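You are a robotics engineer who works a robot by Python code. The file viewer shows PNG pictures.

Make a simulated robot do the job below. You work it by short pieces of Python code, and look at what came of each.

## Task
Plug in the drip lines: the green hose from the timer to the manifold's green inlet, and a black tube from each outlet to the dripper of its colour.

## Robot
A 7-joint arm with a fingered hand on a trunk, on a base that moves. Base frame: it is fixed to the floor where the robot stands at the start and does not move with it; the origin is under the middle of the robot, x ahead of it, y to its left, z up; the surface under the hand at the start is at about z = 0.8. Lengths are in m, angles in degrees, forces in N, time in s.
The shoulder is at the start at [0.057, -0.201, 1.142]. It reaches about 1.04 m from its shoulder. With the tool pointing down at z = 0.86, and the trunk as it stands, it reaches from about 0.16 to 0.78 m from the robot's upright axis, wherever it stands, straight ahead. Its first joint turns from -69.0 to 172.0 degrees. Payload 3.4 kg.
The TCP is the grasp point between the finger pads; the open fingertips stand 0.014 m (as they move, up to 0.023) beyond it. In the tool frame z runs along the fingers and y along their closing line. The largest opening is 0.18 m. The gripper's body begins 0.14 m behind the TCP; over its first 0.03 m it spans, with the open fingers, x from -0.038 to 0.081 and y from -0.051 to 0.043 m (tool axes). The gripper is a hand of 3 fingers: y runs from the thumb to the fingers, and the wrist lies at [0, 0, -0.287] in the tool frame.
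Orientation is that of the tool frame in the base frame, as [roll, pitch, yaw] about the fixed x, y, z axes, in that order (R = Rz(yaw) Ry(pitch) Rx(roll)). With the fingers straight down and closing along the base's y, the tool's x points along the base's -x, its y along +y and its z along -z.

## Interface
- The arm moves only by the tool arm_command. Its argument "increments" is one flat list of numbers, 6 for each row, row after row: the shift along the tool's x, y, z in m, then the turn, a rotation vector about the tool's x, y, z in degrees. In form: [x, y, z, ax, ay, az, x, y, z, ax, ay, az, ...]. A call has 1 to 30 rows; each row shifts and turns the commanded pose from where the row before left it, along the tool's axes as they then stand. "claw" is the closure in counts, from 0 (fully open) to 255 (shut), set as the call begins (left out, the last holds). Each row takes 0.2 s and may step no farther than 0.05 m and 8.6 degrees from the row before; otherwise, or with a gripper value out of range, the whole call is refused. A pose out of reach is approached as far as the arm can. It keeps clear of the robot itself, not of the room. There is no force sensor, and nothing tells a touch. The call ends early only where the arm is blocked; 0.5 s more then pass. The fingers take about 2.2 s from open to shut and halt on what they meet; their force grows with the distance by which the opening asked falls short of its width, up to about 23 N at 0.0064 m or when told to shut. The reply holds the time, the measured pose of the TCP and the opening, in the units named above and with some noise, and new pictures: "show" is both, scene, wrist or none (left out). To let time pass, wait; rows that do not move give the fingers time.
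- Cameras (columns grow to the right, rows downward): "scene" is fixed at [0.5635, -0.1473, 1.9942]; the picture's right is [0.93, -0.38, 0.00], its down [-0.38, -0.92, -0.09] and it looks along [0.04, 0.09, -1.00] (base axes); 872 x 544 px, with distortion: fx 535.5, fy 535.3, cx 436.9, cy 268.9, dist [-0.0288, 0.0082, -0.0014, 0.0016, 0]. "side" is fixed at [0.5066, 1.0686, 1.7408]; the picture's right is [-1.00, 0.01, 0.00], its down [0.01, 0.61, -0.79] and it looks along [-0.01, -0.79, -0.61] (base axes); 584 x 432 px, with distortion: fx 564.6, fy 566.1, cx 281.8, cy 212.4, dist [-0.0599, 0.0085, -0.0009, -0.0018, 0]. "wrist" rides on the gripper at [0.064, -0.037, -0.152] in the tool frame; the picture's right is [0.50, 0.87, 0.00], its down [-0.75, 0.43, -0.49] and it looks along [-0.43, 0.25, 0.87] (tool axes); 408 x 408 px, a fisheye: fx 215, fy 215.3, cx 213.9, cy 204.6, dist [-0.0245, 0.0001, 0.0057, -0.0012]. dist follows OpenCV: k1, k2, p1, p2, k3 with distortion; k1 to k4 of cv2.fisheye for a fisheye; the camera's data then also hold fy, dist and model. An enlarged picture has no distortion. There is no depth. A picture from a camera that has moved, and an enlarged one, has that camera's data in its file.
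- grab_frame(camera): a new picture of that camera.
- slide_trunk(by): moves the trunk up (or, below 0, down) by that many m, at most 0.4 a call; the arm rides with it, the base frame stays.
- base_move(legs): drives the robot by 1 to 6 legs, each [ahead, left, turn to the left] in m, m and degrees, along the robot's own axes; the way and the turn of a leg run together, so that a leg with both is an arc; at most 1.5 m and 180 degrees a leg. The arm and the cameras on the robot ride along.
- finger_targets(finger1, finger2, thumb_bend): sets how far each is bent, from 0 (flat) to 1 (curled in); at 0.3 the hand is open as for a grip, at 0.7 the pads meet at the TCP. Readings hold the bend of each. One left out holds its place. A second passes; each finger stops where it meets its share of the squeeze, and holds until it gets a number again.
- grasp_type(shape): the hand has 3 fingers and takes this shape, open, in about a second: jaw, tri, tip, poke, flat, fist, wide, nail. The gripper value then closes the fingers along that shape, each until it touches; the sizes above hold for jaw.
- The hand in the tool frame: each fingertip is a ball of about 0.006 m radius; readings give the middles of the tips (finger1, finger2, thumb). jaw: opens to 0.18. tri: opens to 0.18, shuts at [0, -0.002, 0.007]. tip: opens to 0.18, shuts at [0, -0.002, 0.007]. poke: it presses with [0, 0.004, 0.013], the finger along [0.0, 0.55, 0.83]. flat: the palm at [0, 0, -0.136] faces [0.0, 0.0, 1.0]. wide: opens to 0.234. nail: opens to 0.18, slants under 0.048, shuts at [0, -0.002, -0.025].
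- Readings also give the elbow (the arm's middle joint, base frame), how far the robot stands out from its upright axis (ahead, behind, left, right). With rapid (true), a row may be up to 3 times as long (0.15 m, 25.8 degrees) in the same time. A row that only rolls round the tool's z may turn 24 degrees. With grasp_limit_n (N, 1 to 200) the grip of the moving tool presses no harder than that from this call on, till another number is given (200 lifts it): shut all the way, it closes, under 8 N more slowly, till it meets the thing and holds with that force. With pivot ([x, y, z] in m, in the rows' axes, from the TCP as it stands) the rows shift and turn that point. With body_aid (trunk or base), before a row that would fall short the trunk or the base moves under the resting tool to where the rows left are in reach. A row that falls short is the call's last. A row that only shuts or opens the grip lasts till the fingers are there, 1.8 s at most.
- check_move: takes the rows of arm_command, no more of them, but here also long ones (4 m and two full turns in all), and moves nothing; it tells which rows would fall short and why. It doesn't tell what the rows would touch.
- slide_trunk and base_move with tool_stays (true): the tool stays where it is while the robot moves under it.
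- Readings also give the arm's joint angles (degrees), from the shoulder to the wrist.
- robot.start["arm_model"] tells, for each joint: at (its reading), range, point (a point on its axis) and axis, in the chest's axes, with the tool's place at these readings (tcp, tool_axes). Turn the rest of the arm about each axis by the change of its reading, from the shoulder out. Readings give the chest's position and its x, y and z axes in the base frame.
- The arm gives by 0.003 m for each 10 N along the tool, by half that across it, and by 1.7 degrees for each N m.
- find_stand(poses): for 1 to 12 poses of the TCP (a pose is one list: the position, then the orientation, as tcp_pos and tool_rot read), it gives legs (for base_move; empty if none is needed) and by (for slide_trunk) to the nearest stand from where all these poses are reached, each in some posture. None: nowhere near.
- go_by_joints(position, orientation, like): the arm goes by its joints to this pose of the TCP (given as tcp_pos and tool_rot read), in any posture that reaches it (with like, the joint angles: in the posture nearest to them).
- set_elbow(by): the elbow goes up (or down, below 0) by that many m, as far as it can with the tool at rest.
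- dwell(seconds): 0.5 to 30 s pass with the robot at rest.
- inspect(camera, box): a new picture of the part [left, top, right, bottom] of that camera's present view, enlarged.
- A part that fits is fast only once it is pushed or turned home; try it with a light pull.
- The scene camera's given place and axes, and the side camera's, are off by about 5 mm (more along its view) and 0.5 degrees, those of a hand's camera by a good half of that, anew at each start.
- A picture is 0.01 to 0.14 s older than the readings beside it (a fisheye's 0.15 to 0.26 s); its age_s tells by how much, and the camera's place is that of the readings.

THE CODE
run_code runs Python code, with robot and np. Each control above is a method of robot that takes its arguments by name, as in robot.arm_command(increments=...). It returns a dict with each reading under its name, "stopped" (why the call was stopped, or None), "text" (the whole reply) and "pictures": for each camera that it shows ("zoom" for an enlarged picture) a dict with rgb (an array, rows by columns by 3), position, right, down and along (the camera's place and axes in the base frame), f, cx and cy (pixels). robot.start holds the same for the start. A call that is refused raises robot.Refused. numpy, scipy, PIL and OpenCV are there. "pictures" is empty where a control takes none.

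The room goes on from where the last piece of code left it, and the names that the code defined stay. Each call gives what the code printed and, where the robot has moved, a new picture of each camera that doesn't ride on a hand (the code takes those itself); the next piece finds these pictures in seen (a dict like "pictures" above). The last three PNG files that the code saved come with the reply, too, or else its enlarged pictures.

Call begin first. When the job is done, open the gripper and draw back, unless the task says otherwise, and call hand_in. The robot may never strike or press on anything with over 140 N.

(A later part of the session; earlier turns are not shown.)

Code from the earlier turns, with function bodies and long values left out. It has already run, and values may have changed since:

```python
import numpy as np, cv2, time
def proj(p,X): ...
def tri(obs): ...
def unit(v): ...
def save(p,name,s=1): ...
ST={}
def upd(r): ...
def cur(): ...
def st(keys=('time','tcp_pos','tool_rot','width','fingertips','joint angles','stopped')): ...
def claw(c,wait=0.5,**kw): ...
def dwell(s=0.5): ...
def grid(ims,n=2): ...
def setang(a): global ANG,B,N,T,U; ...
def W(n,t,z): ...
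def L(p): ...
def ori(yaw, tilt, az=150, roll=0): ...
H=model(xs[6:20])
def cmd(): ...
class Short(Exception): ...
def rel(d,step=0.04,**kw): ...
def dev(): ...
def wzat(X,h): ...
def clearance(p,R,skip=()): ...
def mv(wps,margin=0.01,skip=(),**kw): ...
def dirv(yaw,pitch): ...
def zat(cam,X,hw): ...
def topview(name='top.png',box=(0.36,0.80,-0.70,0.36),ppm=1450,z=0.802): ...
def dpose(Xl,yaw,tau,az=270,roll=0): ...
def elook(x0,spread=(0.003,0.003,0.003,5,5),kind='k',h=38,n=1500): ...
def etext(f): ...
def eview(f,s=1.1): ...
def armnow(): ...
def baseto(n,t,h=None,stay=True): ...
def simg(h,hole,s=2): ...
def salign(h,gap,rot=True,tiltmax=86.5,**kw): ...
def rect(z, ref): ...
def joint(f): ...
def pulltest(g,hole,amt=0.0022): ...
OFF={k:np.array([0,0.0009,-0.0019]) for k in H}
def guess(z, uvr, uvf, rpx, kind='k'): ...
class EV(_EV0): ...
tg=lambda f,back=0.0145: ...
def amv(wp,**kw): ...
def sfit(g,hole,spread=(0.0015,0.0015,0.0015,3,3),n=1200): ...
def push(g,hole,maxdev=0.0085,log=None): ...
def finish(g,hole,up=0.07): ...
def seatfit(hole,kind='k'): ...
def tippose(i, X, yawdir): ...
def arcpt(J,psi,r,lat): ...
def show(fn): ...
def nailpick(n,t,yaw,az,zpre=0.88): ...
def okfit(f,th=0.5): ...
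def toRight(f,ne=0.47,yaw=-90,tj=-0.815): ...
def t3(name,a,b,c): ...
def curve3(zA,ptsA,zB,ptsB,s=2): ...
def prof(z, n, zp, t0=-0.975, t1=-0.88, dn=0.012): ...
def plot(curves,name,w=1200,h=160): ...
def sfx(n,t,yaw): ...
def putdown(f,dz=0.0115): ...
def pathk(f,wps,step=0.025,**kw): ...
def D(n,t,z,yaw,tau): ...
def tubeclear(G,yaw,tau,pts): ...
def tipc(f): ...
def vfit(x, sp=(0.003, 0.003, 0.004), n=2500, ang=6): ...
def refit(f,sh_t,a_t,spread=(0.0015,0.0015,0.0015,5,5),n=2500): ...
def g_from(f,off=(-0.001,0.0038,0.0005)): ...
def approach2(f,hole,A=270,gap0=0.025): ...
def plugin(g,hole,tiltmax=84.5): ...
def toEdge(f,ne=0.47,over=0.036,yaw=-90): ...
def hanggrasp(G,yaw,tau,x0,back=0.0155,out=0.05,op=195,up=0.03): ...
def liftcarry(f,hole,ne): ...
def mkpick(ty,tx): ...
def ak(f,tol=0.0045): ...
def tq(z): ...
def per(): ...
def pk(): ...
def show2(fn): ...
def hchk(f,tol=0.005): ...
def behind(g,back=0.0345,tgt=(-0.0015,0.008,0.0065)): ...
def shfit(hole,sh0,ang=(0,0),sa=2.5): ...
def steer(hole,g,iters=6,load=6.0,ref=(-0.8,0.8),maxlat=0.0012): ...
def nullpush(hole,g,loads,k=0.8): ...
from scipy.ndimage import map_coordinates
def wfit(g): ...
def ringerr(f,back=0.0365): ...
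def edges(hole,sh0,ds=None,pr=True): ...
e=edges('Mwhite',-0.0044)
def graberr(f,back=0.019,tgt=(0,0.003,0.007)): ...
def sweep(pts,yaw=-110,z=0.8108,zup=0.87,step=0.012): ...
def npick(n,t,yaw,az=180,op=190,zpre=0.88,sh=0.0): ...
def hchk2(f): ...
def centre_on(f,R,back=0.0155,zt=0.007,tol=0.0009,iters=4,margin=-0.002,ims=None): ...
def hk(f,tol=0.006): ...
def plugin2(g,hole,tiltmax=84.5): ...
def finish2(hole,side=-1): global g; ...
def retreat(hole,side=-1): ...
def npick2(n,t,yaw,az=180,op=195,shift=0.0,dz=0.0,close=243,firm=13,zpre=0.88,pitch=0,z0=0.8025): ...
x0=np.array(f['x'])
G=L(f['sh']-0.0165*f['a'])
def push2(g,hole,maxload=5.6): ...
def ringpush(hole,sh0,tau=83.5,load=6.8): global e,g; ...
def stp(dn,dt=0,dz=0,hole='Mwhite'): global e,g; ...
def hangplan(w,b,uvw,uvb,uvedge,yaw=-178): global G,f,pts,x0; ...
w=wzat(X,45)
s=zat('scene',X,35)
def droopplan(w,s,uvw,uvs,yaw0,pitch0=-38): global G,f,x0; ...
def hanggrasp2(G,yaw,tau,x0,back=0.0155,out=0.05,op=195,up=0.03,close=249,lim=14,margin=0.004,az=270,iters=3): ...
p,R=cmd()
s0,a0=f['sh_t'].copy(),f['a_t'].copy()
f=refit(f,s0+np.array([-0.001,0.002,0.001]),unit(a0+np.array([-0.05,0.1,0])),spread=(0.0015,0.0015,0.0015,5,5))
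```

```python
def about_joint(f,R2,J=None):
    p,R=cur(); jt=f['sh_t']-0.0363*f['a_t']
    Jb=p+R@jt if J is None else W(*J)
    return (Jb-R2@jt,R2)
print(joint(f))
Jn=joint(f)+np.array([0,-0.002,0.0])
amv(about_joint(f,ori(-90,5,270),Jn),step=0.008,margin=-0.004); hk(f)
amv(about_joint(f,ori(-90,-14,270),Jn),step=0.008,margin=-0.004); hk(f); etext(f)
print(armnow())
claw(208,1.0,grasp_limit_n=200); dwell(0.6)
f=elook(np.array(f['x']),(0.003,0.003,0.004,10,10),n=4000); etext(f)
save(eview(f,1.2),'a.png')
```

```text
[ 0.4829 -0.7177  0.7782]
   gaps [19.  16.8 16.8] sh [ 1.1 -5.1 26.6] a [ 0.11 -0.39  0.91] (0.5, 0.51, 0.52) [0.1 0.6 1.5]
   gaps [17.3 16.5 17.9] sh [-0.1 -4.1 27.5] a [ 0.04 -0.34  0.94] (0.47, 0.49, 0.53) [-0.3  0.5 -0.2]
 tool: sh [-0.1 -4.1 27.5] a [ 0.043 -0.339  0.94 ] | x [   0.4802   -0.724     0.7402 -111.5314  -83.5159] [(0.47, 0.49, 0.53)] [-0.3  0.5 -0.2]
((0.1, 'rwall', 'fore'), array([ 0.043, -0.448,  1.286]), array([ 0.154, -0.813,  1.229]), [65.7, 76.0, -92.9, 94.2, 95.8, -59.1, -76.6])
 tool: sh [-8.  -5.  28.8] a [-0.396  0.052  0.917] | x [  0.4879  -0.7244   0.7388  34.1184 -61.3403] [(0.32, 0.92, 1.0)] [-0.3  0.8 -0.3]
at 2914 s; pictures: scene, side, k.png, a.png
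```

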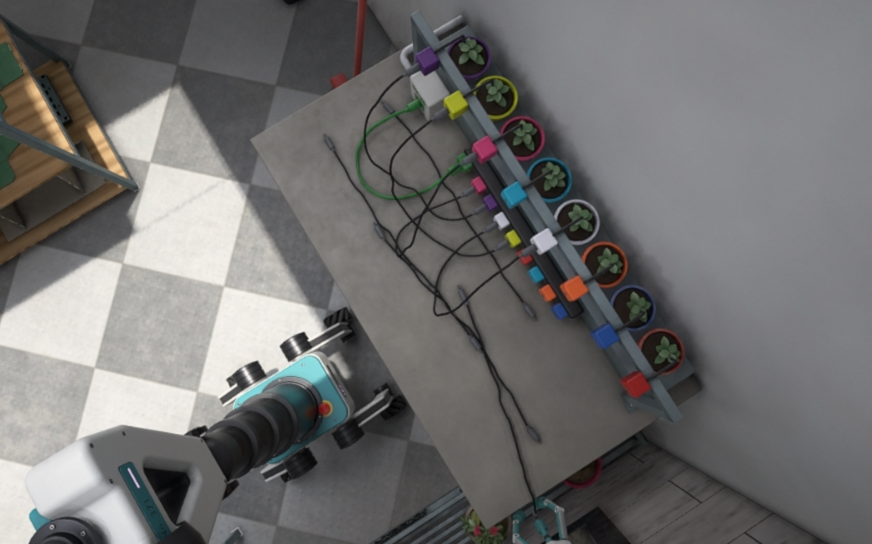

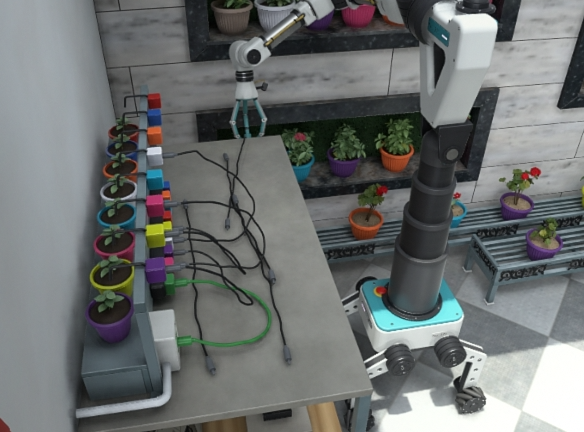

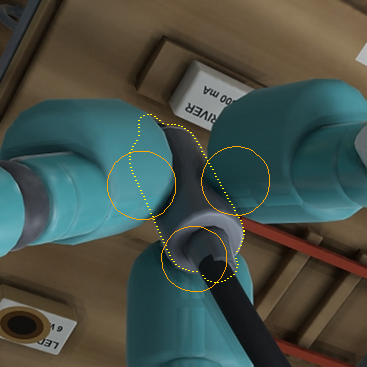

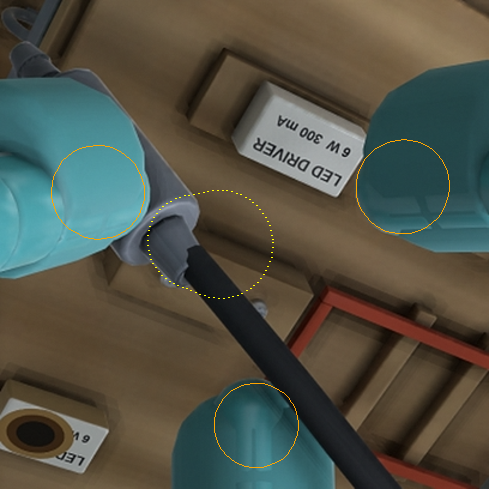

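```python
X=W(0.48,-0.735,0.75)
w=wzat(X,45); s=zat('scene',X,35)
save(grid([w,s]),'a.png')
```

```text
at 2914 s; pictures: a.png
```

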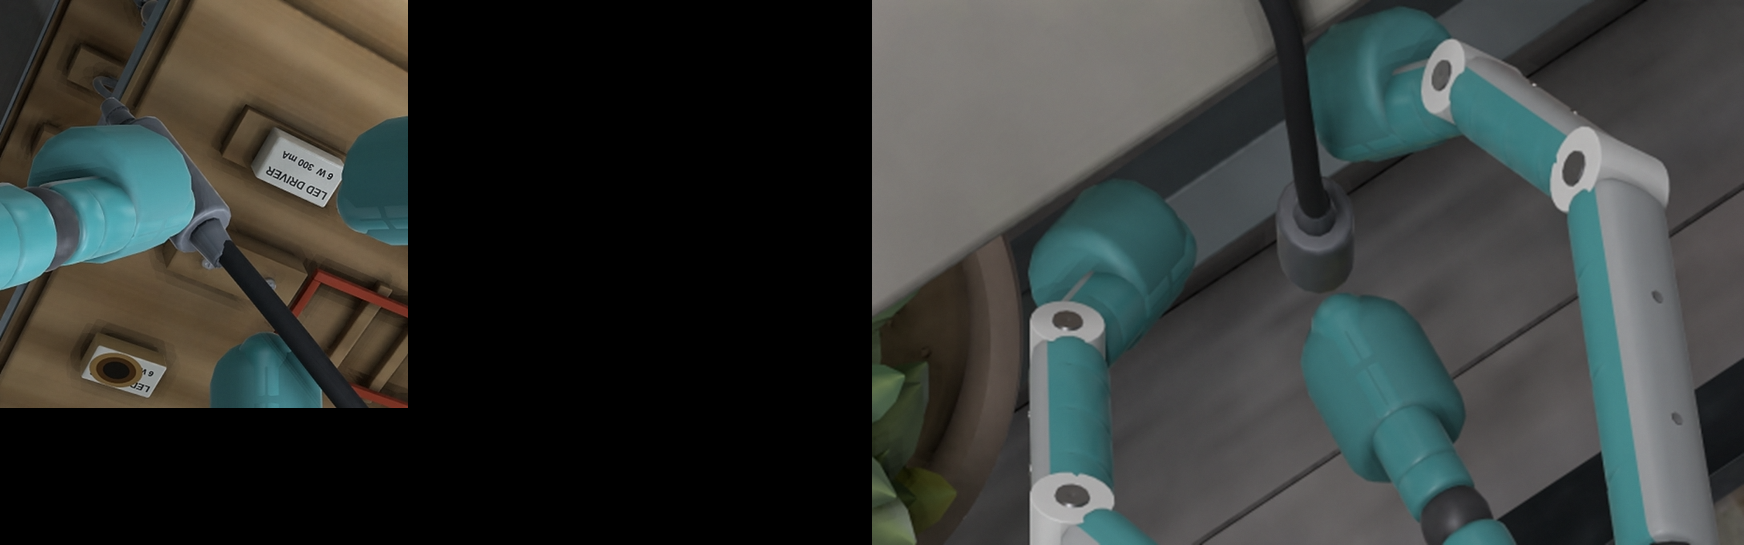

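```python
droopplan(w,s,(200,228),(443,217),-110,-54)
```

```text
[ 0.4851 -0.7324  0.7442] [0.0007 0.0007]
 tool: sh [ -2.1 -31.1  42.5] a [ 0.145 -0.722  0.677] | x [   0.4822   -0.7466    0.7192 -104.9185  -56.0411] [(0.58, 0.57, 0.73)] [-0.3  0.8 -0.3]
[ 0.4846 -0.7376  0.7329]
-90 [(10, 0.0061), (15, -0.0011), (20, -0.0078), (25, -0.009), (30, -0.009)]
-97.45925838654014 [(10, 0.0013), (15, -0.005), (20, -0.009), (25, -0.009), (30, -0.009)]
at 2914 s; pictures: a.png
```

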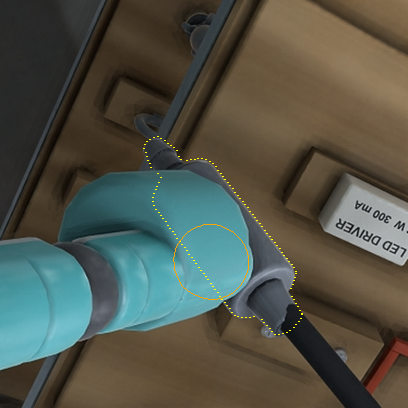

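```python
R=ori(-100,10,280)
f=centre_on(f,R,0.014,zt=0.030,iters=1)
f=centre_on(f,R,0.014,zt=0.007,iters=2,tol=0.0012); ims=[eview(f)]
s0,a0=f['sh_t'].copy(),f['a_t'].copy(); c=s0-0.014*a0; print(c)
assert np.hypot(c[0],c[1])<0.003
claw(249,1.0,grasp_limit_n=4); print(ST['fingertips'],ST['width'])
claw(249,0.7,grasp_limit_n=13); print(ST['fingertips'],ST['width'])
f=refit(f,s0+np.array([-0.001,0.0015,0.001]),unit(a0+np.array([-0.03,0.08,0])),spread=(0.0015,0.0015,0.0015,5,5)); etext(f)
save(grid(ims+[eview(f)]),'a.png')
```

```text
tool: sh [ 1.2  5.6 37.3] a [ 0.125 -0.397  0.909] | x [   0.4802   -0.7467    0.721  -105.8892  -55.4804] [(0.69, 0.97, 1.0)] [-1.   0.1  0. ]
 tool: sh [ 0.  -7.2 19.5] a [ 0.131 -0.4    0.907] | x [   0.4812   -0.7477    0.7212 -106.2745  -55.2334] [(0.66, 0.8, 0.95)] [-1.3  1.6  0.7]
 tool: sh [ 1.8 -4.7 18.3] a [ 0.126 -0.397  0.909] | x [   0.481    -0.7465    0.7209 -105.9455  -55.4475] [(0.68, 0.81, 0.93)] [-0.5 -0.1  0.1]
[0.     0.0009 0.0056]
[[0.0108, 0.0057, 0.0066], [-0.0105, 0.0055, 0.0067], [-0.0007, -0.0098, 0.0067]] 0.0105
[[0.0101, 0.0058, 0.0071], [-0.0102, 0.006, 0.0069], [0.0, -0.0082, 0.0058]] 0.0101
 tool: sh [ 1.7 -1.2 19.2] a [ 0.075 -0.305  0.949] | x [   0.481    -0.7433    0.7193 -102.8457  -61.6952] [(0.48, 0.43, 0.42)] [-0.5 -0.1  0. ]
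at 2923 s; pictures: scene, side, a.png
```

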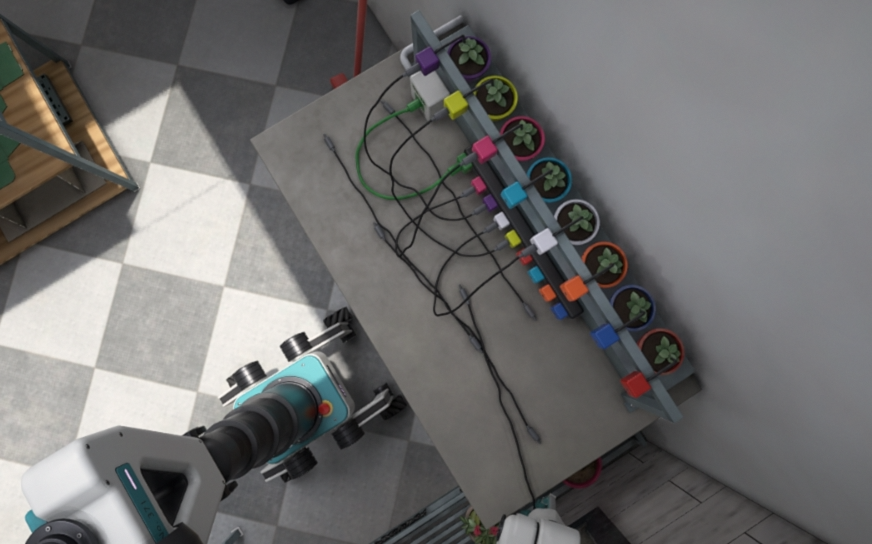

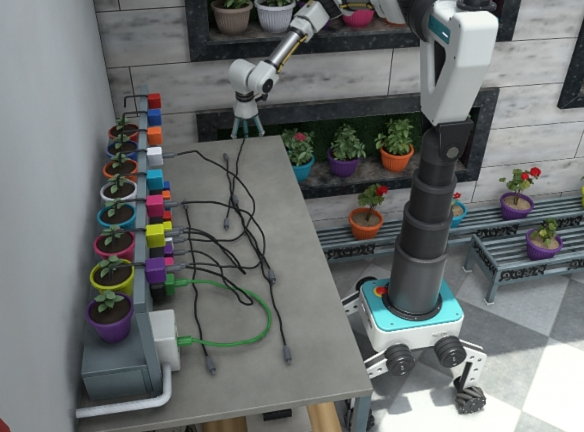

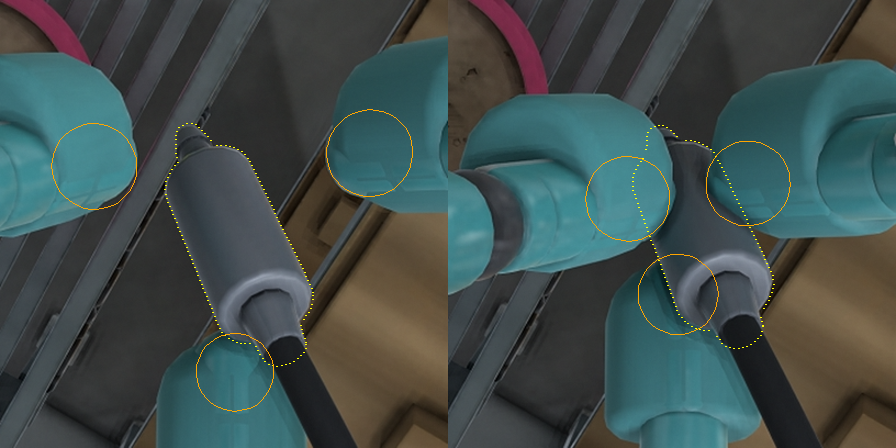

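```python
pathk(f,[D(0.484,-0.742,0.79,-90,10),D(0.484,-0.725,0.855,-88,15)],margin=-0.004)
pathk(f,[D(0.50,-0.66,0.88,-84,22),D(0.55,-0.57,0.885,-70,32),D(0.61,-0.50,0.885,-52,44)])
baseto(-0.10,-0.09,0,stay=True); hk(f)
pathk(f,[D(0.655,-0.44,0.875,-28,60),D(0.675,-0.38,0.865,-6,72)])
print(st(('joint angles',)))
```

```text
gaps [20.5 17.3 18.5] sh [ 1.7 -0.7 19.1] a [ 0.06 -0.27  0.96] (0.48, 0.42, 0.44) [ 0.1 -0.8  0. ]
   gaps [20.5 17.3 18.5] sh [ 1.5 -0.6 19.1] a [ 0.08 -0.29  0.95] (0.47, 0.42, 0.44) [-0.2  0.8 -0.6]
   gaps [20.2 16.8 17.5] sh [ 1.3 -0.8 19. ] a [ 0.06 -0.3   0.95] (0.47, 0.45, 0.44) [-0.1  1.   1.4]
   gaps [20.2 16.8 17.5] sh [ 0.4 -1.5 20.1] a [ 0.02 -0.32  0.95] (0.4, 0.51, 0.46) [-1.1  0.2  0.7]
   gaps [20.2 16.8 17.5] sh [ 0.6 -0.3 20.7] a [ 0.07 -0.29  0.95] (0.47, 0.53, 0.43) [-1.2  1.5  1.4]
 base [-0.101 -0.092 -0.513] None tool moved [ 0.0006 -0.0087 -0.0016]
   gaps [20.2 17.8 18.8] sh [ 0.3 -0.7 21. ] a [ 0.03 -0.28  0.96] (0.42, 0.5, 0.47) [0. 0. 0.]
   gaps [20.2 17.8 18.8] sh [-0.1  0.8 22.2] a [ 0.05 -0.23  0.97] (0.46, 0.56, 0.48) [-1.9  1.   1.3]
   gaps [20.8 16.3 16.7] sh [ 0.1  0.1 22.4] a [ 0.04 -0.27  0.96] (0.49, 0.54, 0.46) [-1.1  1.1 -0.7]
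{'joint angles': [70.2, 45.1, -120.3, 83.4, -27.8, -52.4, -45.7]}
None
at 2937 s; pictures: scene, side, k.png
```

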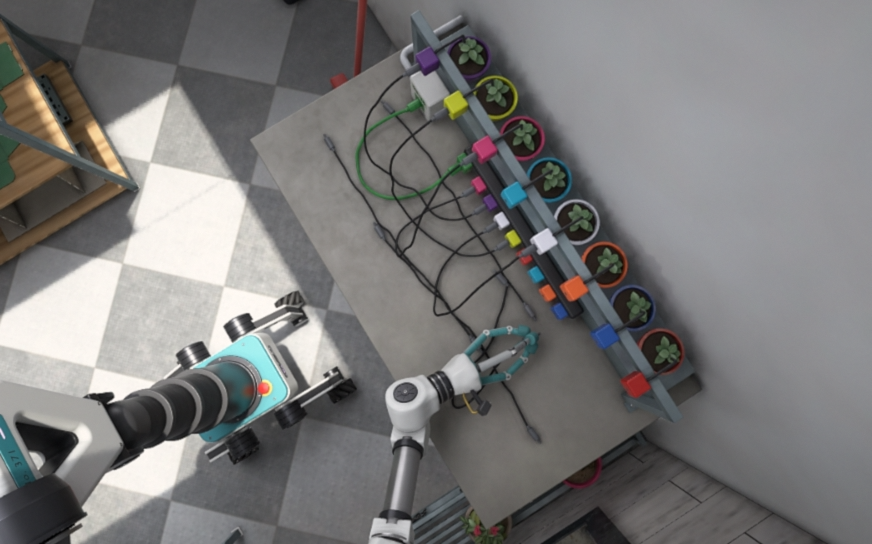

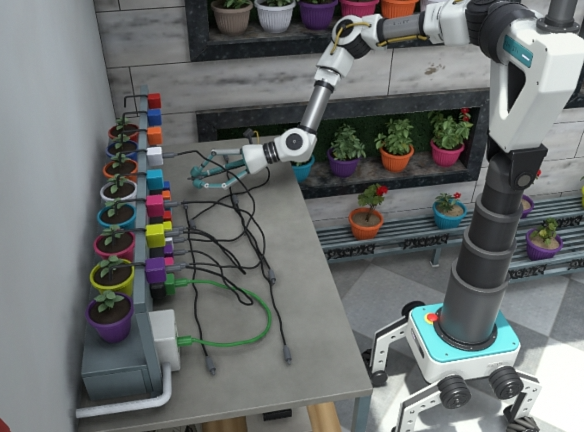

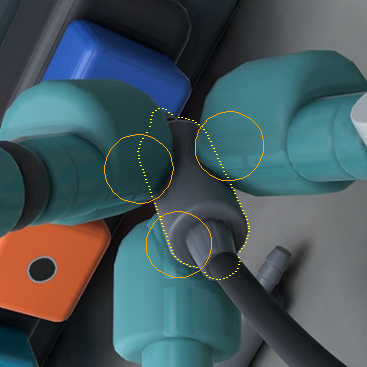

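```python
pathk(f,[D(0.68,-0.31,0.858,-3,74),D(0.686,-0.25,0.853,-2,75)],step=0.015)
g=approach2(f,'Mred')
save(grid(simg(g,'Mred')),'a.png'); print(st(('joint angles','tool_rot')))
```

```text
gaps [20.8 16.3 16.7] sh [ 0.1  0.4 22.5] a [ 0.05 -0.26  0.96] (0.5, 0.45, 0.43) [-1.   0.9  0.4]
   gaps [20.8 16.3 16.7] sh [ 0.2  0.7 22.4] a [ 0.05 -0.24  0.97] (0.5, 0.47, 0.43) [-0.1  0.6  2.5]
 tool: sh [ 0.3  0.5 21.8] a [ 0.051 -0.245  0.968] | x [ 0.6992 -0.2504  0.8491 -5.1291 -1.0945] [(0.51, 0.49, 0.43)] [-0.1  0.6  2.5]
  tip [-26.9  -1.3   1. ] sh [-38.4  -1.    1.6] ang [-1.  -2.8] tool [ 0.6  4.1 20.4] [(0.43, 0.65, 0.61), (0.31, 0.59, 0.56)] dev [-0.4  0.6 -0.4]
{'joint angles': [67.2, 30.9, -120.0, 74.2, -32.3, -52.8, -43.3], 'tool_rot': [-104.1, 0.4, -77.1]}
None
at 2942 s; pictures: scene, side, k.png, a.png
```

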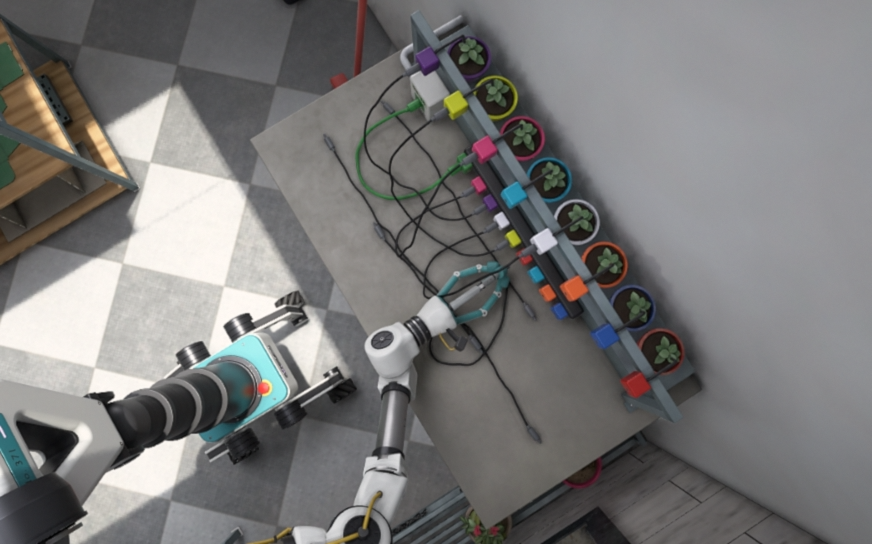

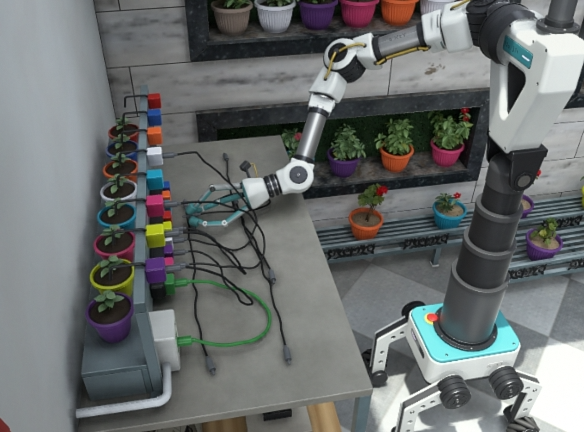

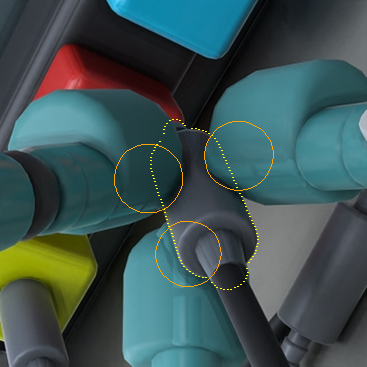

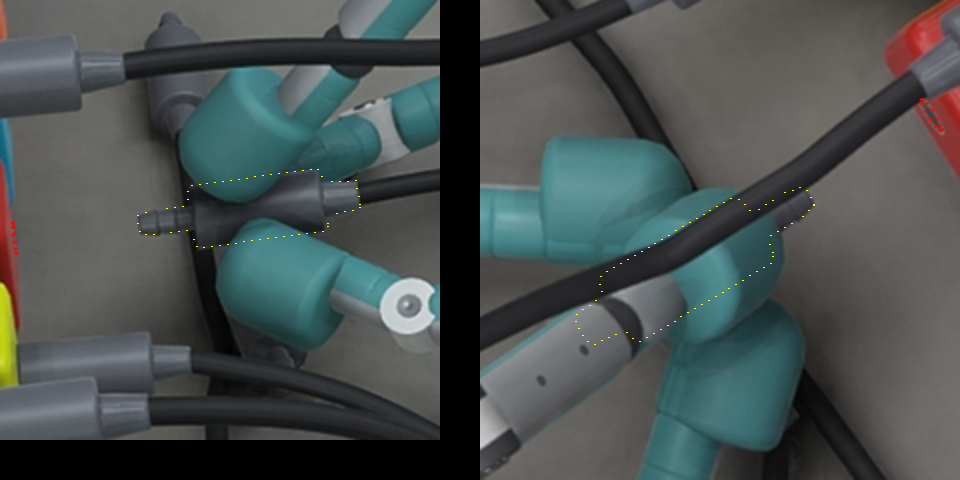

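```python
gref=dict(g)
salign(g,0.012,tiltmax=84.5); dwell(0.5)
g=sfit(g,'Mred',spread=(0.001,0.0005,0.001,1,2))
save(grid(simg(g,'Mred')+[wzat(H['Mred']-0.01*N,38)],3),'a.png')
```

```text
tip [-12.2   0.4   0.7] sh [-23.8   0.1   0.5] ang [1.5 1.2] tool [-0.3  4.9 19.7] [(0.55, 0.57, 0.6), (0.32, 0.52, 0.52)] dev [ 0.3 -0.1  0.7]
at 2943 s; pictures: scene, side, a.png
```

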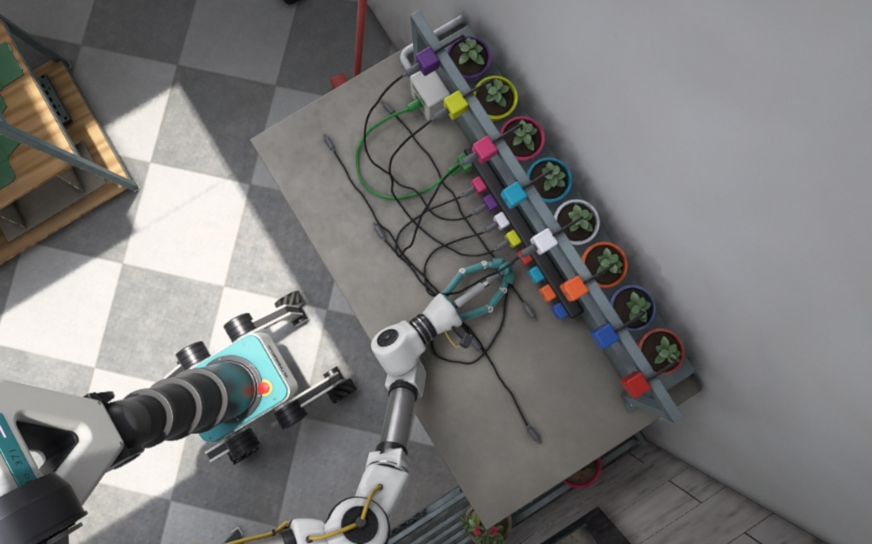

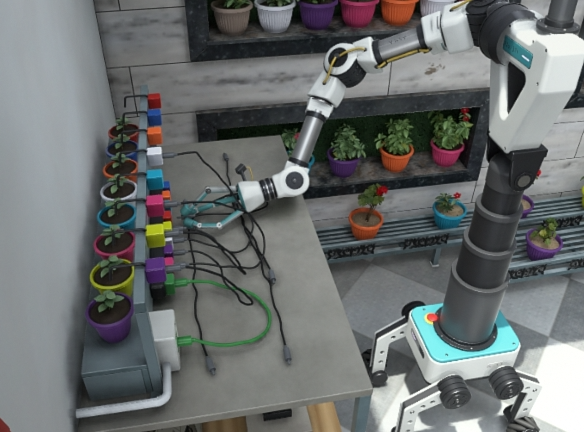

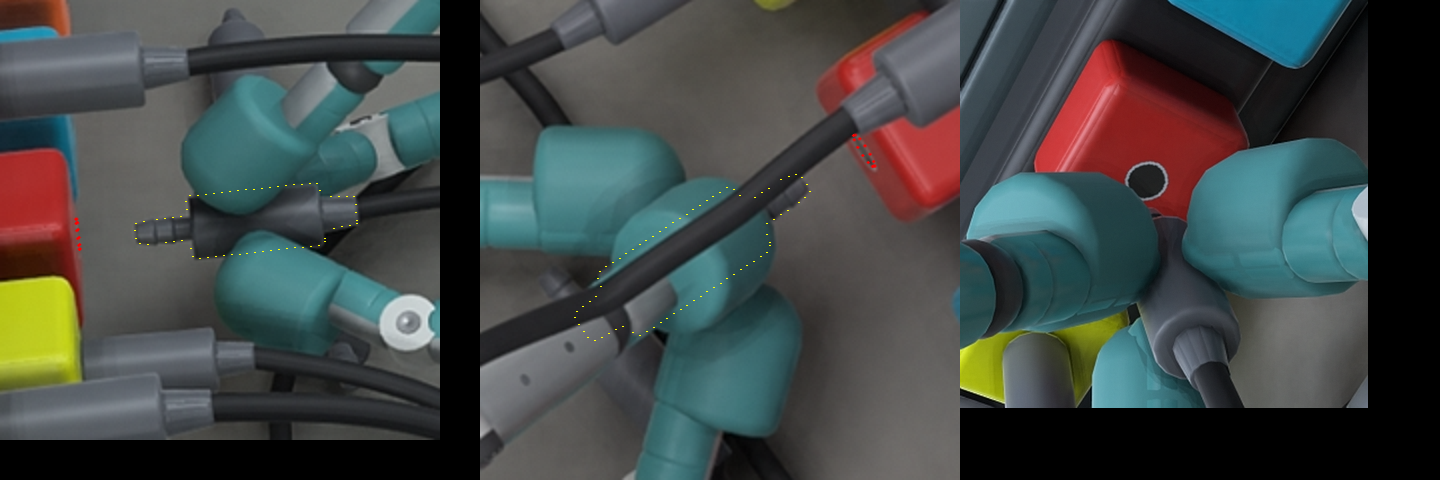

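```python
salign(g,0.003,rot=False,step=0.005); dwell(0.5)
g=sfit(g,'Mred',spread=(0.001,0.0008,0.001,1.5,1.5)); ims=simg(g,'Mred')
for i in range(2):
    if np.abs(g['tip'][1:]).max()<0.0008: break
    rel((0,-0.8*g['tip'][1],-0.8*g['tip'][2]),step=0.003,free=False); dwell(0.5)
    g=sfit(g,'Mred',spread=(0.001,0.0008,0.001,1.5,1.5))
save(grid(ims+simg(g,'Mred'),4),'a.png')
g=push2(g,'Mred',maxload=4.8)
save(grid(ims+simg(g,'Mred'),4),'a.png')
```

```text
tip [-3.   1.6  0.2] sh [-14.6   1.3  -0.2] ang [1.5 1.9] tool [-0.2  5.5 20.2] [(0.51, 0.54, 0.6), (0.37, 0.56, 0.46)] dev [-0.1  1.5  1.5]
  tip [-2.9 -0.4 -0.2] sh [-14.5  -0.5  -0.7] ang [0.6 2.9] tool [ 0.7  3.9 19.7] [(0.51, 0.55, 0.62), (0.36, 0.53, 0.56)] dev [ 0.1  1.9 -0.7]
  tip [-0.4 -0.   0.2] sh [-12.   -0.4  -0.1] ang [1.7 1.8] tool [ 0.3  4.4 20.1] [(0.53, 0.53, 0.6), (0.34, 0.57, 0.56)] dev [-0.2  1.4  0.4]
  tip [1.4 0.2 0.5] sh [-10.2  -0.2   0. ] ang [1.8 2.4] tool [ 0.3  3.6 21.6] [(0.53, 0.57, 0.62), (0.32, 0.53, 0.56)] dev [-2.5  1.4  0.3]
  tip [ 2.7 -0.2  0.3] sh [-8.9 -0.5 -0.2] ang [1.5 2.5] tool [ 0.2  4.4 19.4] [(0.49, 0.54, 0.6), (0.31, 0.56, 0.54)] dev [-1.1  0.7  0. ]
  tip [ 3.9 -0.2  0.3] sh [-7.6 -0.5 -0.2] ang [1.5 2.6] tool [ 0.2  4.5 20.4] [(0.49, 0.52, 0.61), (0.3, 0.54, 0.56)] dev [-3.   0.  -0.4]
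  tip [5.6 0.4 0.4] sh [-6.   0.3  0.3] ang [0.1 0.8] tool [ 0.3  5.6 18.5] [(0.46, 0.51, 0.64), (0.28, 0.53, 0.53)] dev [-1.4  0.5  0.3]
  tip [ 6.1 -1.2 -0.5] sh [-5.5 -0.8 -0.5] ang [-1.6 -0.3] tool [ 0.2  5.6 19. ] [(0.47, 0.5, 0.62), (0.31, 0.51, 0.56)] dev [-3.7 -0.6 -0.4]
  tip [ 6.6 -1.2 -0.4] sh [-5.  -0.8 -0.3] ang [-1.9 -0.3] tool [ 0.7  5.7 18.2] [(0.45, 0.52, 0.6), (0.31, 0.52, 0.54)] dev [-3.7 -0.3 -0.6]
  tip [ 6.8 -0.6  0.3] sh [-4.8  0.   0.3] ang [-2.9 -0. ] tool [ 1.2  6.1 18. ] [(0.44, 0.54, 0.6), (0.31, 0.52, 0.56)] dev [-4.7  0.9  0.3]
  tip [ 7.5 -2.1 -1.2] sh [-4.1 -1.8 -1.3] ang [-1.7  0.2] tool [ 0.8  7.2 18.6] [(0.43, 0.54, 0.61), (0.3, 0.54, 0.56)] dev [-5.7 -0.9  0.1]
at 2955 s; pictures: scene, side, a.png
```

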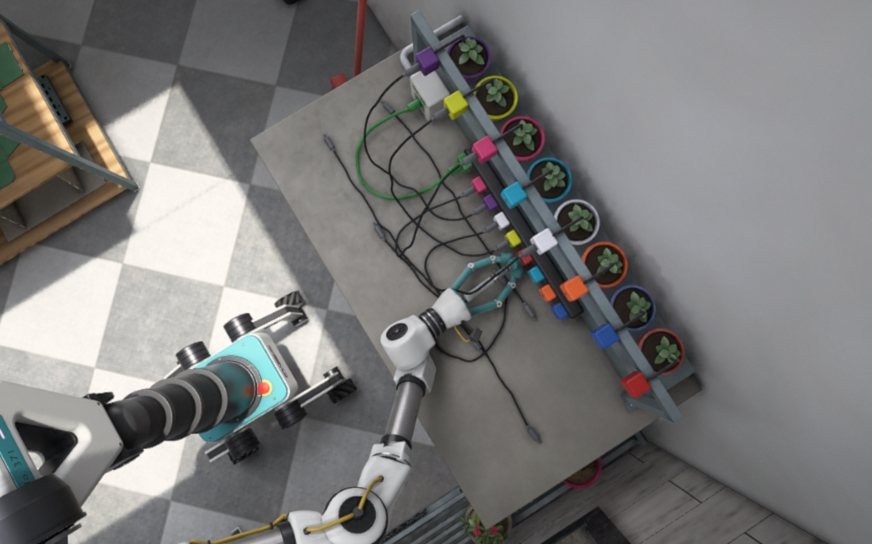

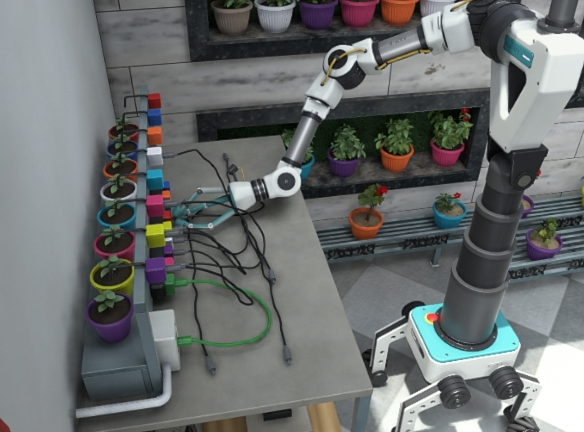

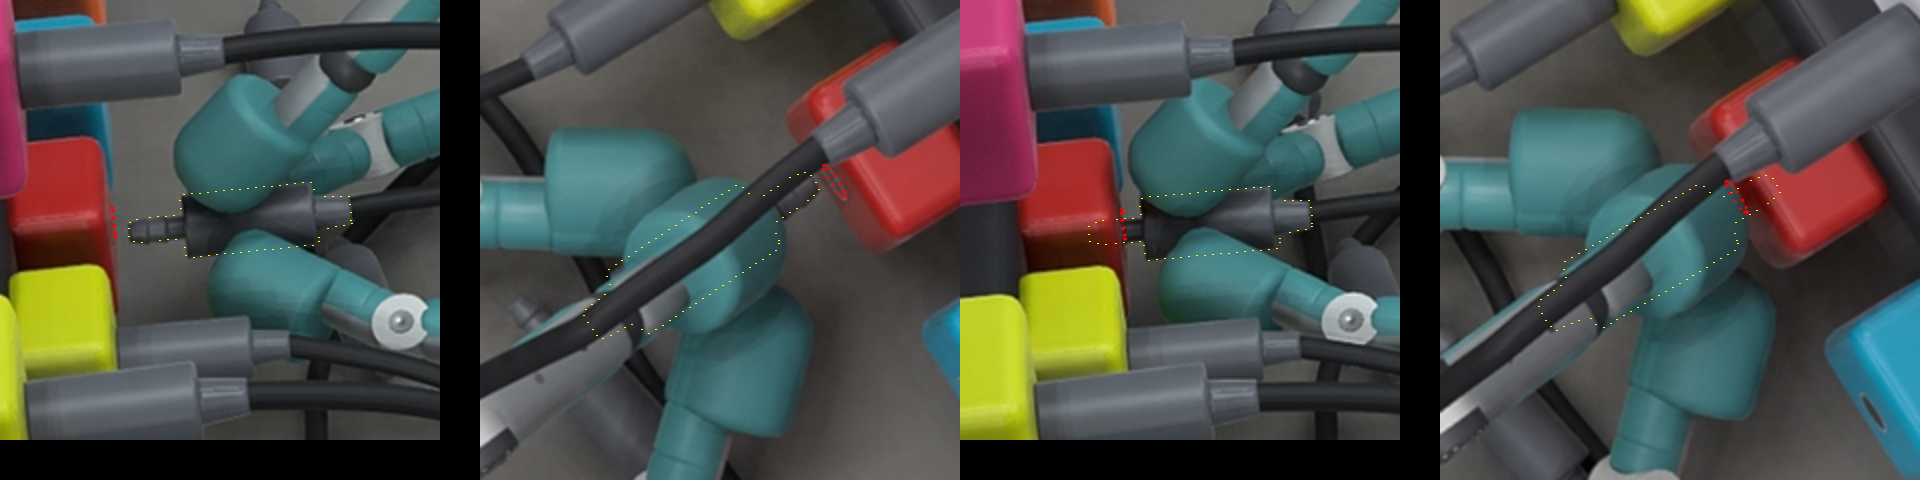

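```python
def ringpush(hole,sh0,tau=83.0,load=6.8):
    global g,e
    d=dev(); rel((min(0,d[0]/1000),0,0),step=0.005,free=False)
    claw(218,0.8,grasp_limit_n=200)
    g=shfit(hole,sh0,sa=1.0); f=wfit(g); d,c=ringerr(f)
    rel(d*np.array([0.5,1,1]),step=0.005,free=False)
    p,R=cmd(); c=p+R@np.array([0,0,0.007])+B@(d*np.array([0.5,0,0]))
    R2=ori(0,tau,270); mv([(c-R2@np.array([0,0,0.007]),R2)],step=0.005,margin=-0.003,free=False); dwell(0.5)
    for i in range(2):
        g=shfit(hole,g['she'][0],sa=1.0); f=wfit(g); d,c=ringerr(f); print('  ring err',np.round(d*1000,1))
        if np.abs(d[1:]).max()<0.0013 and abs(d[0])<0.003: break
        rel(d*np.array([0.6,0.7,0.7]),step=0.004,free=False); dwell(0.5)
    claw(247,0.8,grasp_limit_n=200)
    e=edges(hole,g['she'][0],pr=False)
    return ringloop(hole,load)
def ringloop(hole,load=6.8,n=16):
    global g,e
    for i in range(n):
        d=dev()
        k=0.45 if d[0]<-2.5 else 0
        ld=load+(0.0 if i<9 else 1.5)
        dt=np.clip((e['yaw']+0.3)*k,-1.2,1.2); dz=np.clip((e['pitch']-0.2)*k,-1.2,1.2)
        if i>=5 and g['she'][0]<-0.003: dz+=0.7*(1 if i%2 else -1); dt+=0.5*(1 if (i//2)%2 else -1)
        if abs(d[1]-dt)>4.2: dt=0.3*d[1]
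        if abs(d[2]-dz)>4.2: dz=0.3*d[2]
        stp(np.clip(ld+d[0],-2,2.2),dt,dz,hole)
        if g['she'][0]>0.0003: break
    return g
g=ringpush('Mred',-0.0043)
save(grid(simg(g,'Mred')),'a.png')
```

```text
tip [ 7.6 -0.3  0.2] sh [-4.  -0.2  0.4] ang [-0.5 -1.2] tool [ 1.6  5.7 19.3] [(0.47, 0.64, 0.82), (0.3, 0.52, 0.56)] dev [-1.   1.4  0.4]
  tip [ 7.8 -0.3  0.1] sh [-3.8 -0.4  0.3] ang [ 0.4 -0.7] tool [ 0.3  0.4 43.2] [(0.5, 0.65, 0.81), (0.43, 0.76, 0.7)] dev [-0.6  1.4  0.7]
  ring err [-0.2 -0.9  0.6]
  tip [7.7 2.1 1.8] sh [-3.8  0.9  0.8] ang [5.7 4.5] tool [-0.9 -0.3 42.7] [(0.48, 0.63, 0.71), (0.33, 0.75, 0.74)] dev [-2.4  1.5  0.5]
  tip [8.3 1.1 1.3] sh [-3.2 -0.3  0.1] ang [6.6 5.8] tool [-0.3 -0.  42.9] [(0.49, 0.63, 0.71), (0.27, 0.67, 0.76)] dev [-4.1  0.9  0.1]
  tip [ 7.9 -0.3  0.2] sh [-3.7  0.2  0.2] ang [-2.6 -0.2] tool [ 1.7  0.2 42. ] [(0.49, 0.58, 0.69), (0.38, 0.74, 0.67)] dev [-5.9  2.1 -0.9]
  tip [8.  2.5 2.2] sh [-3.5  1.1  0.8] ang [6.9 6.5] tool [ 0.5  0.7 42. ] [(0.46, 0.58, 0.68), (0.32, 0.72, 0.75)] dev [-6.5  2.8  0.4]
  tip [8.  2.4 2.2] sh [-3.4  1.   0.8] ang [7.  6.6] tool [ 0.9  1.1 41.7] [(0.46, 0.56, 0.68), (0.31, 0.69, 0.75)] dev [-6.5  2.  -0.4]
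  tip [11.7  0.8  1.3] sh [ 0.3 -0.7  0. ] ang [7.4 6. ] tool [ 3.1  1.8 44.6] [(0.46, 0.55, 0.8), (0.32, 0.58, 0.83)] dev [-5.9  1.8 -2.1]
at 2971 s; pictures: scene, side, a.png
```

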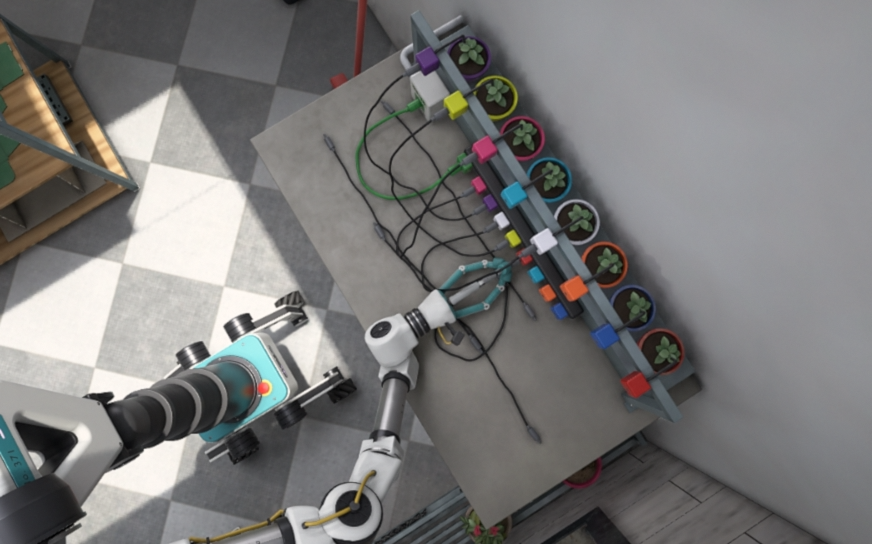

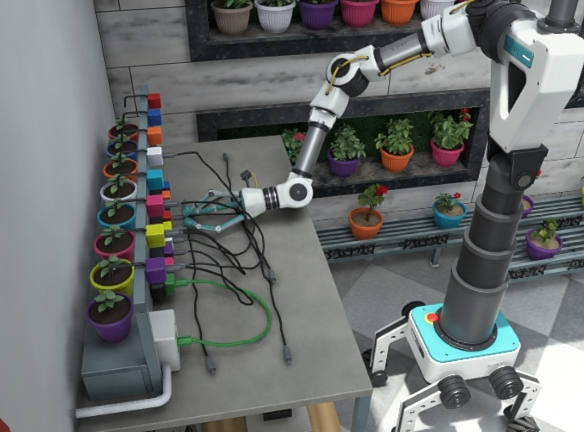

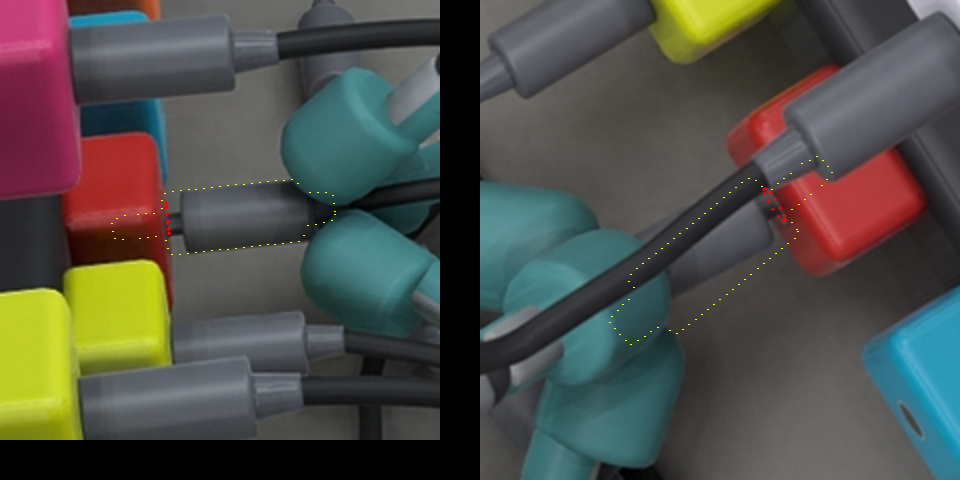

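```python
def edges(hole,sh0,ds=None,pr=True,only=None):
    only=only if only is not None else ONLY.get(hole,{})
    ds=ds or (0.004,0.006,0.008,0.010,0.012,0.014,0.016,0.018)
    C=H[hole]+B@OFF[hole]
    zs={'side':zat('side',C-0.02*N,49),'scene':zat('scene',C-0.02*N,73)}
    dirs=[];fit=[]
    s=np.arange(-0.012,0.01201,0.0001); dsm=np.array(ds)*1000; ii=np.arange(len(s))
    for cam,z in zs.items():
        v=unit(C-np.array(z['position'])); u=unit(np.cross(N,v))
        if (B.T@u)[1]<0: u=-u
        im=z['rgb'].astype(float).mean(2); G_=[]
        for d in ds:
            prof=0
            for dd in (-0.0007,0,0.0007):
                X=C+(sh0-d+dd)*N+s[:,None]*u
                uv=np.array([proj(z,x) for x in X[::40]])
                prof=prof+map_coordinates(im,[np.interp(s,s[::40],uv[:,1]),np.interp(s,s[::40],uv[:,0])],order=1)/3
            G_.append(np.minimum(np.abs(np.gradient(np.convolve(prof,np.ones(5)/5,'same'))),6))
        best=(-1,); sides=only.get(cam,(-1,1))
        for sl in np.arange(-0.10,0.1001,0.003):
            cs=np.arange(-1.3,1.31,0.05); tot=np.zeros(len(cs))
            for gq,d in zip(G_,dsm):
                c=(cs+sl*d)*10+120
                for sd_ in sides: tot+=np.sqrt(np.interp(c+69*sd_,ii,gq))
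            k=tot.argmax()
            if tot[k]>best[0]: best=(tot[k],cs[k],sl)
        dirs.append((B.T@u)[1:]); fit.append(best[1:])
    tz=np.linalg.solve(np.array(dirs),np.array(fit))
    e=dict(t=tz[0,0],z=tz[1,0],yaw=-np.degrees(tz[0,1]),pitch=-np.degrees(tz[1,1]),ims=list(zs.values()))
    # gap between socket face and shoulder in the side view: strongest step along the axis, beside the nozzle
    z=zs['side']; v=unit(C-np.array(z['position'])); u=unit(np.cross(N,v)); im=z['rgb'].astype(float)
    ns=np.arange(-0.010,0.0031,0.0001); pr_=0
    for o in (-0.0052,-0.0045,0.0045,0.0052):
        uv=np.array([proj(z,C+n_*N+o*u) for n_ in ns[[0,-1]]])
        pr_=pr_+np.stack([map_coordinates(im[...,c],[np.linspace(uv[0,1],uv[1,1],len(ns)),np.linspace(uv[0,0],uv[1,0],len(ns))],order=1) for c in range(3)],1)/4
    e['prof']=(ns,pr_)
    if pr: print('  edges t,z',np.round([e['t'],e['z']],2),'yaw,pitch',np.round([e['yaw'],e['pitch']],1))
    return e
ONLY={'Mred':{'scene':(-1,)}}
def stp(dn,dt=0,dz=0,hole='Mwhite'):
    global g,e
    n0=L(cur()[0])[0]
    rel((dn/1000,dt/1000,dz/1000),step=0.005,free=False); dwell(0.5)
    adv=L(cur()[0])[0]-n0
    s0=g['she'][0]
    if adv>0.0022 and dev()[0]<-2.0 and g['st'][2]<0.043: s0=min(0.0006,s0+adv*0.8)
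    e=edges(hole,s0,pr=False)
    p,R=cur(); sh=H[hole]+B@(OFF[hole]+np.array([s0,e['t']*0.0005,e['z']*0.0005]))
    g=sfit(dict(kind='k',st=R.T@(sh-p),at=R.T@dirv(e['yaw'],e['pitch'])),hole,spread=(0.0009,0.0003,0.0003,0.5,0.5),n=1200)
g=shfit('Mred',-0.0037,sa=0.7); e=edges('Mred',-0.0037); print(L(cur()[0]))
g=ringloop('Mred',6.8,10); print(L(cur()[0]))
save(grid(simg(g,'Mred')),'a.png')
```

```text
tip [8.3 0.3 0.5] sh [-3.3  0.4  0.5] ang [-0.5  0. ] tool [ 2.1  1.7 41. ] [(0.49, 0.58, 0.69), (0.33, 0.68, 0.7)] dev [-5.9  1.8 -2.1]
  edges t,z [0.34 0.57] yaw,pitch [-3.7 -2.2]
[ 0.7025 -0.225   0.8478]
  tip [ 8.  -0.7 -0.1] sh [-3.5 -0.   0.4] ang [-3.6 -2.4] tool [ 0.7  2.1 41. ] [(0.5, 0.59, 0.69), (0.38, 0.71, 0.67)] dev [-7.   1.2 -0.9]
  tip [ 8.1 -0.5  0.1] sh [-3.5 -0.   0.2] ang [-2.2 -0.8] tool [ 0.4 -0.5 40. ] [(0.49, 0.61, 0.69), (0.39, 0.7, 0.69)] dev [-6.   2.1 -2.5]
  tip [10.7 -0.2  0.3] sh [-0.9 -0.2  0.2] ang [0.2 0.5] tool [-1.   0.5 40.9] [(0.47, 0.61, 0.68), (0.39, 0.73, 0.7)] dev [-5.   1.2 -1. ]
  tip [12.7 -0.3  0.2] sh [ 1.1 -0.1  0.3] ang [-1.1 -0.6] tool [-0.6  1.4 40.5] [(0.5, 0.57, 0.69), (0.41, 0.71, 0.71)] dev [-4.3  1.6 -0.3]
[ 0.7074 -0.2282  0.8472]
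at 2976 s; pictures: scene, side, a.png
```

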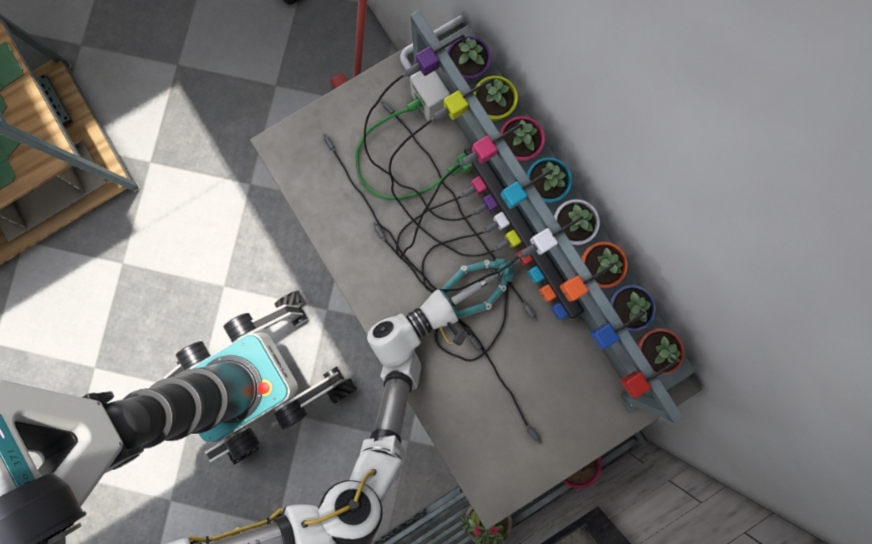

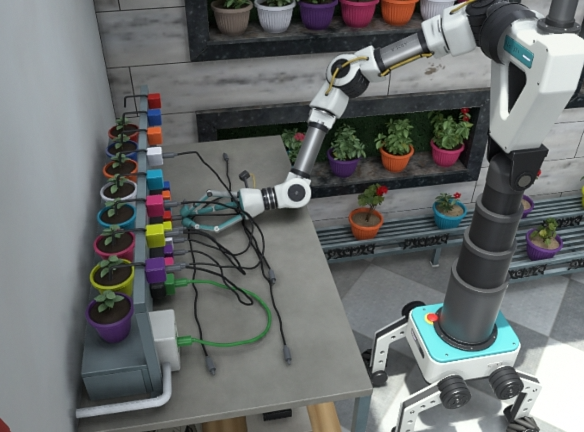

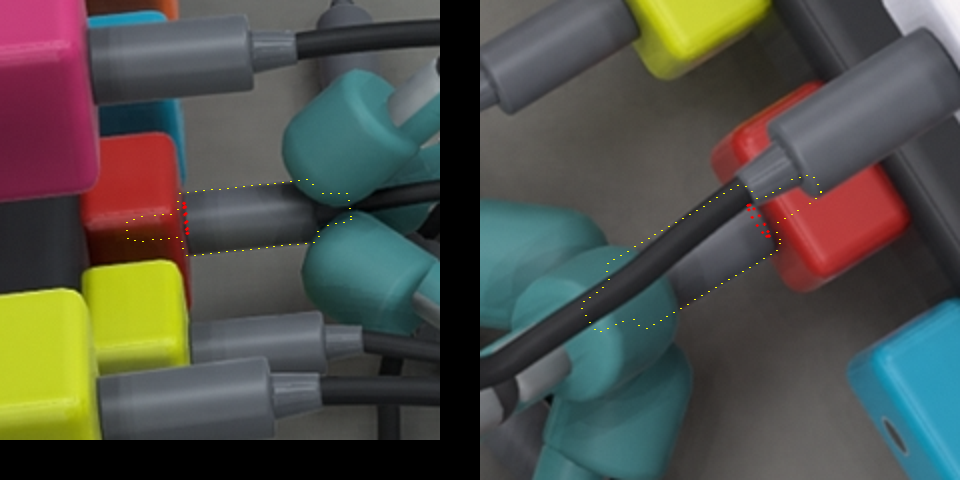

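```python
stp(1.8,0.3,0,'Mred')
finish2('Mred')
rel((0,-0.09,0.0),step=0.02)
mv([D(0.60,-0.45,0.95,-20,68),D(0.52,-0.48,0.97,-60,38),D(0.42,-0.50,0.97,-100,8),D(0.32,-0.55,0.97,-100,0)],step=0.04)
topview('top.png',box=(0.36,0.8,-0.7,0.1),ppm=1800)
```

```text
tip [12.2 -0.5  0.2] sh [ 0.6 -0.2  0.3] ang [-1.5 -0.5] tool [ 0.3  0.9 40.6] [(0.5, 0.57, 0.69), (0.42, 0.7, 0.71)] dev [-6.8  2.2 -0.8]
  tip [12.1 -0.2  0.4] sh [ 0.5 -0.1  0.4] ang [-0.2  0.2] tool [ 0.9  1.3 41.6] [(0.52, 0.58, 0.81), (0.41, 0.71, 0.67)] dev [-0.1  1.3  0.2]
  tip [12.2 -0.3  0.3] sh [ 0.6 -0.2  0.2] ang [-0.6  0.2] tool [-1.6  4.9 28.7] [(0.47, 0.47, 0.62), (0.35, 0.53, 0.61)] dev [2.7 0.3 2.1]
seat Mred [ 0.8 -0.4  0.3] [-0.4 -0.9] [(0.55, 0.66, 1.0), (0.5, 0.82, 1.0)]
at 2999 s; pictures: scene, side, top.png
```

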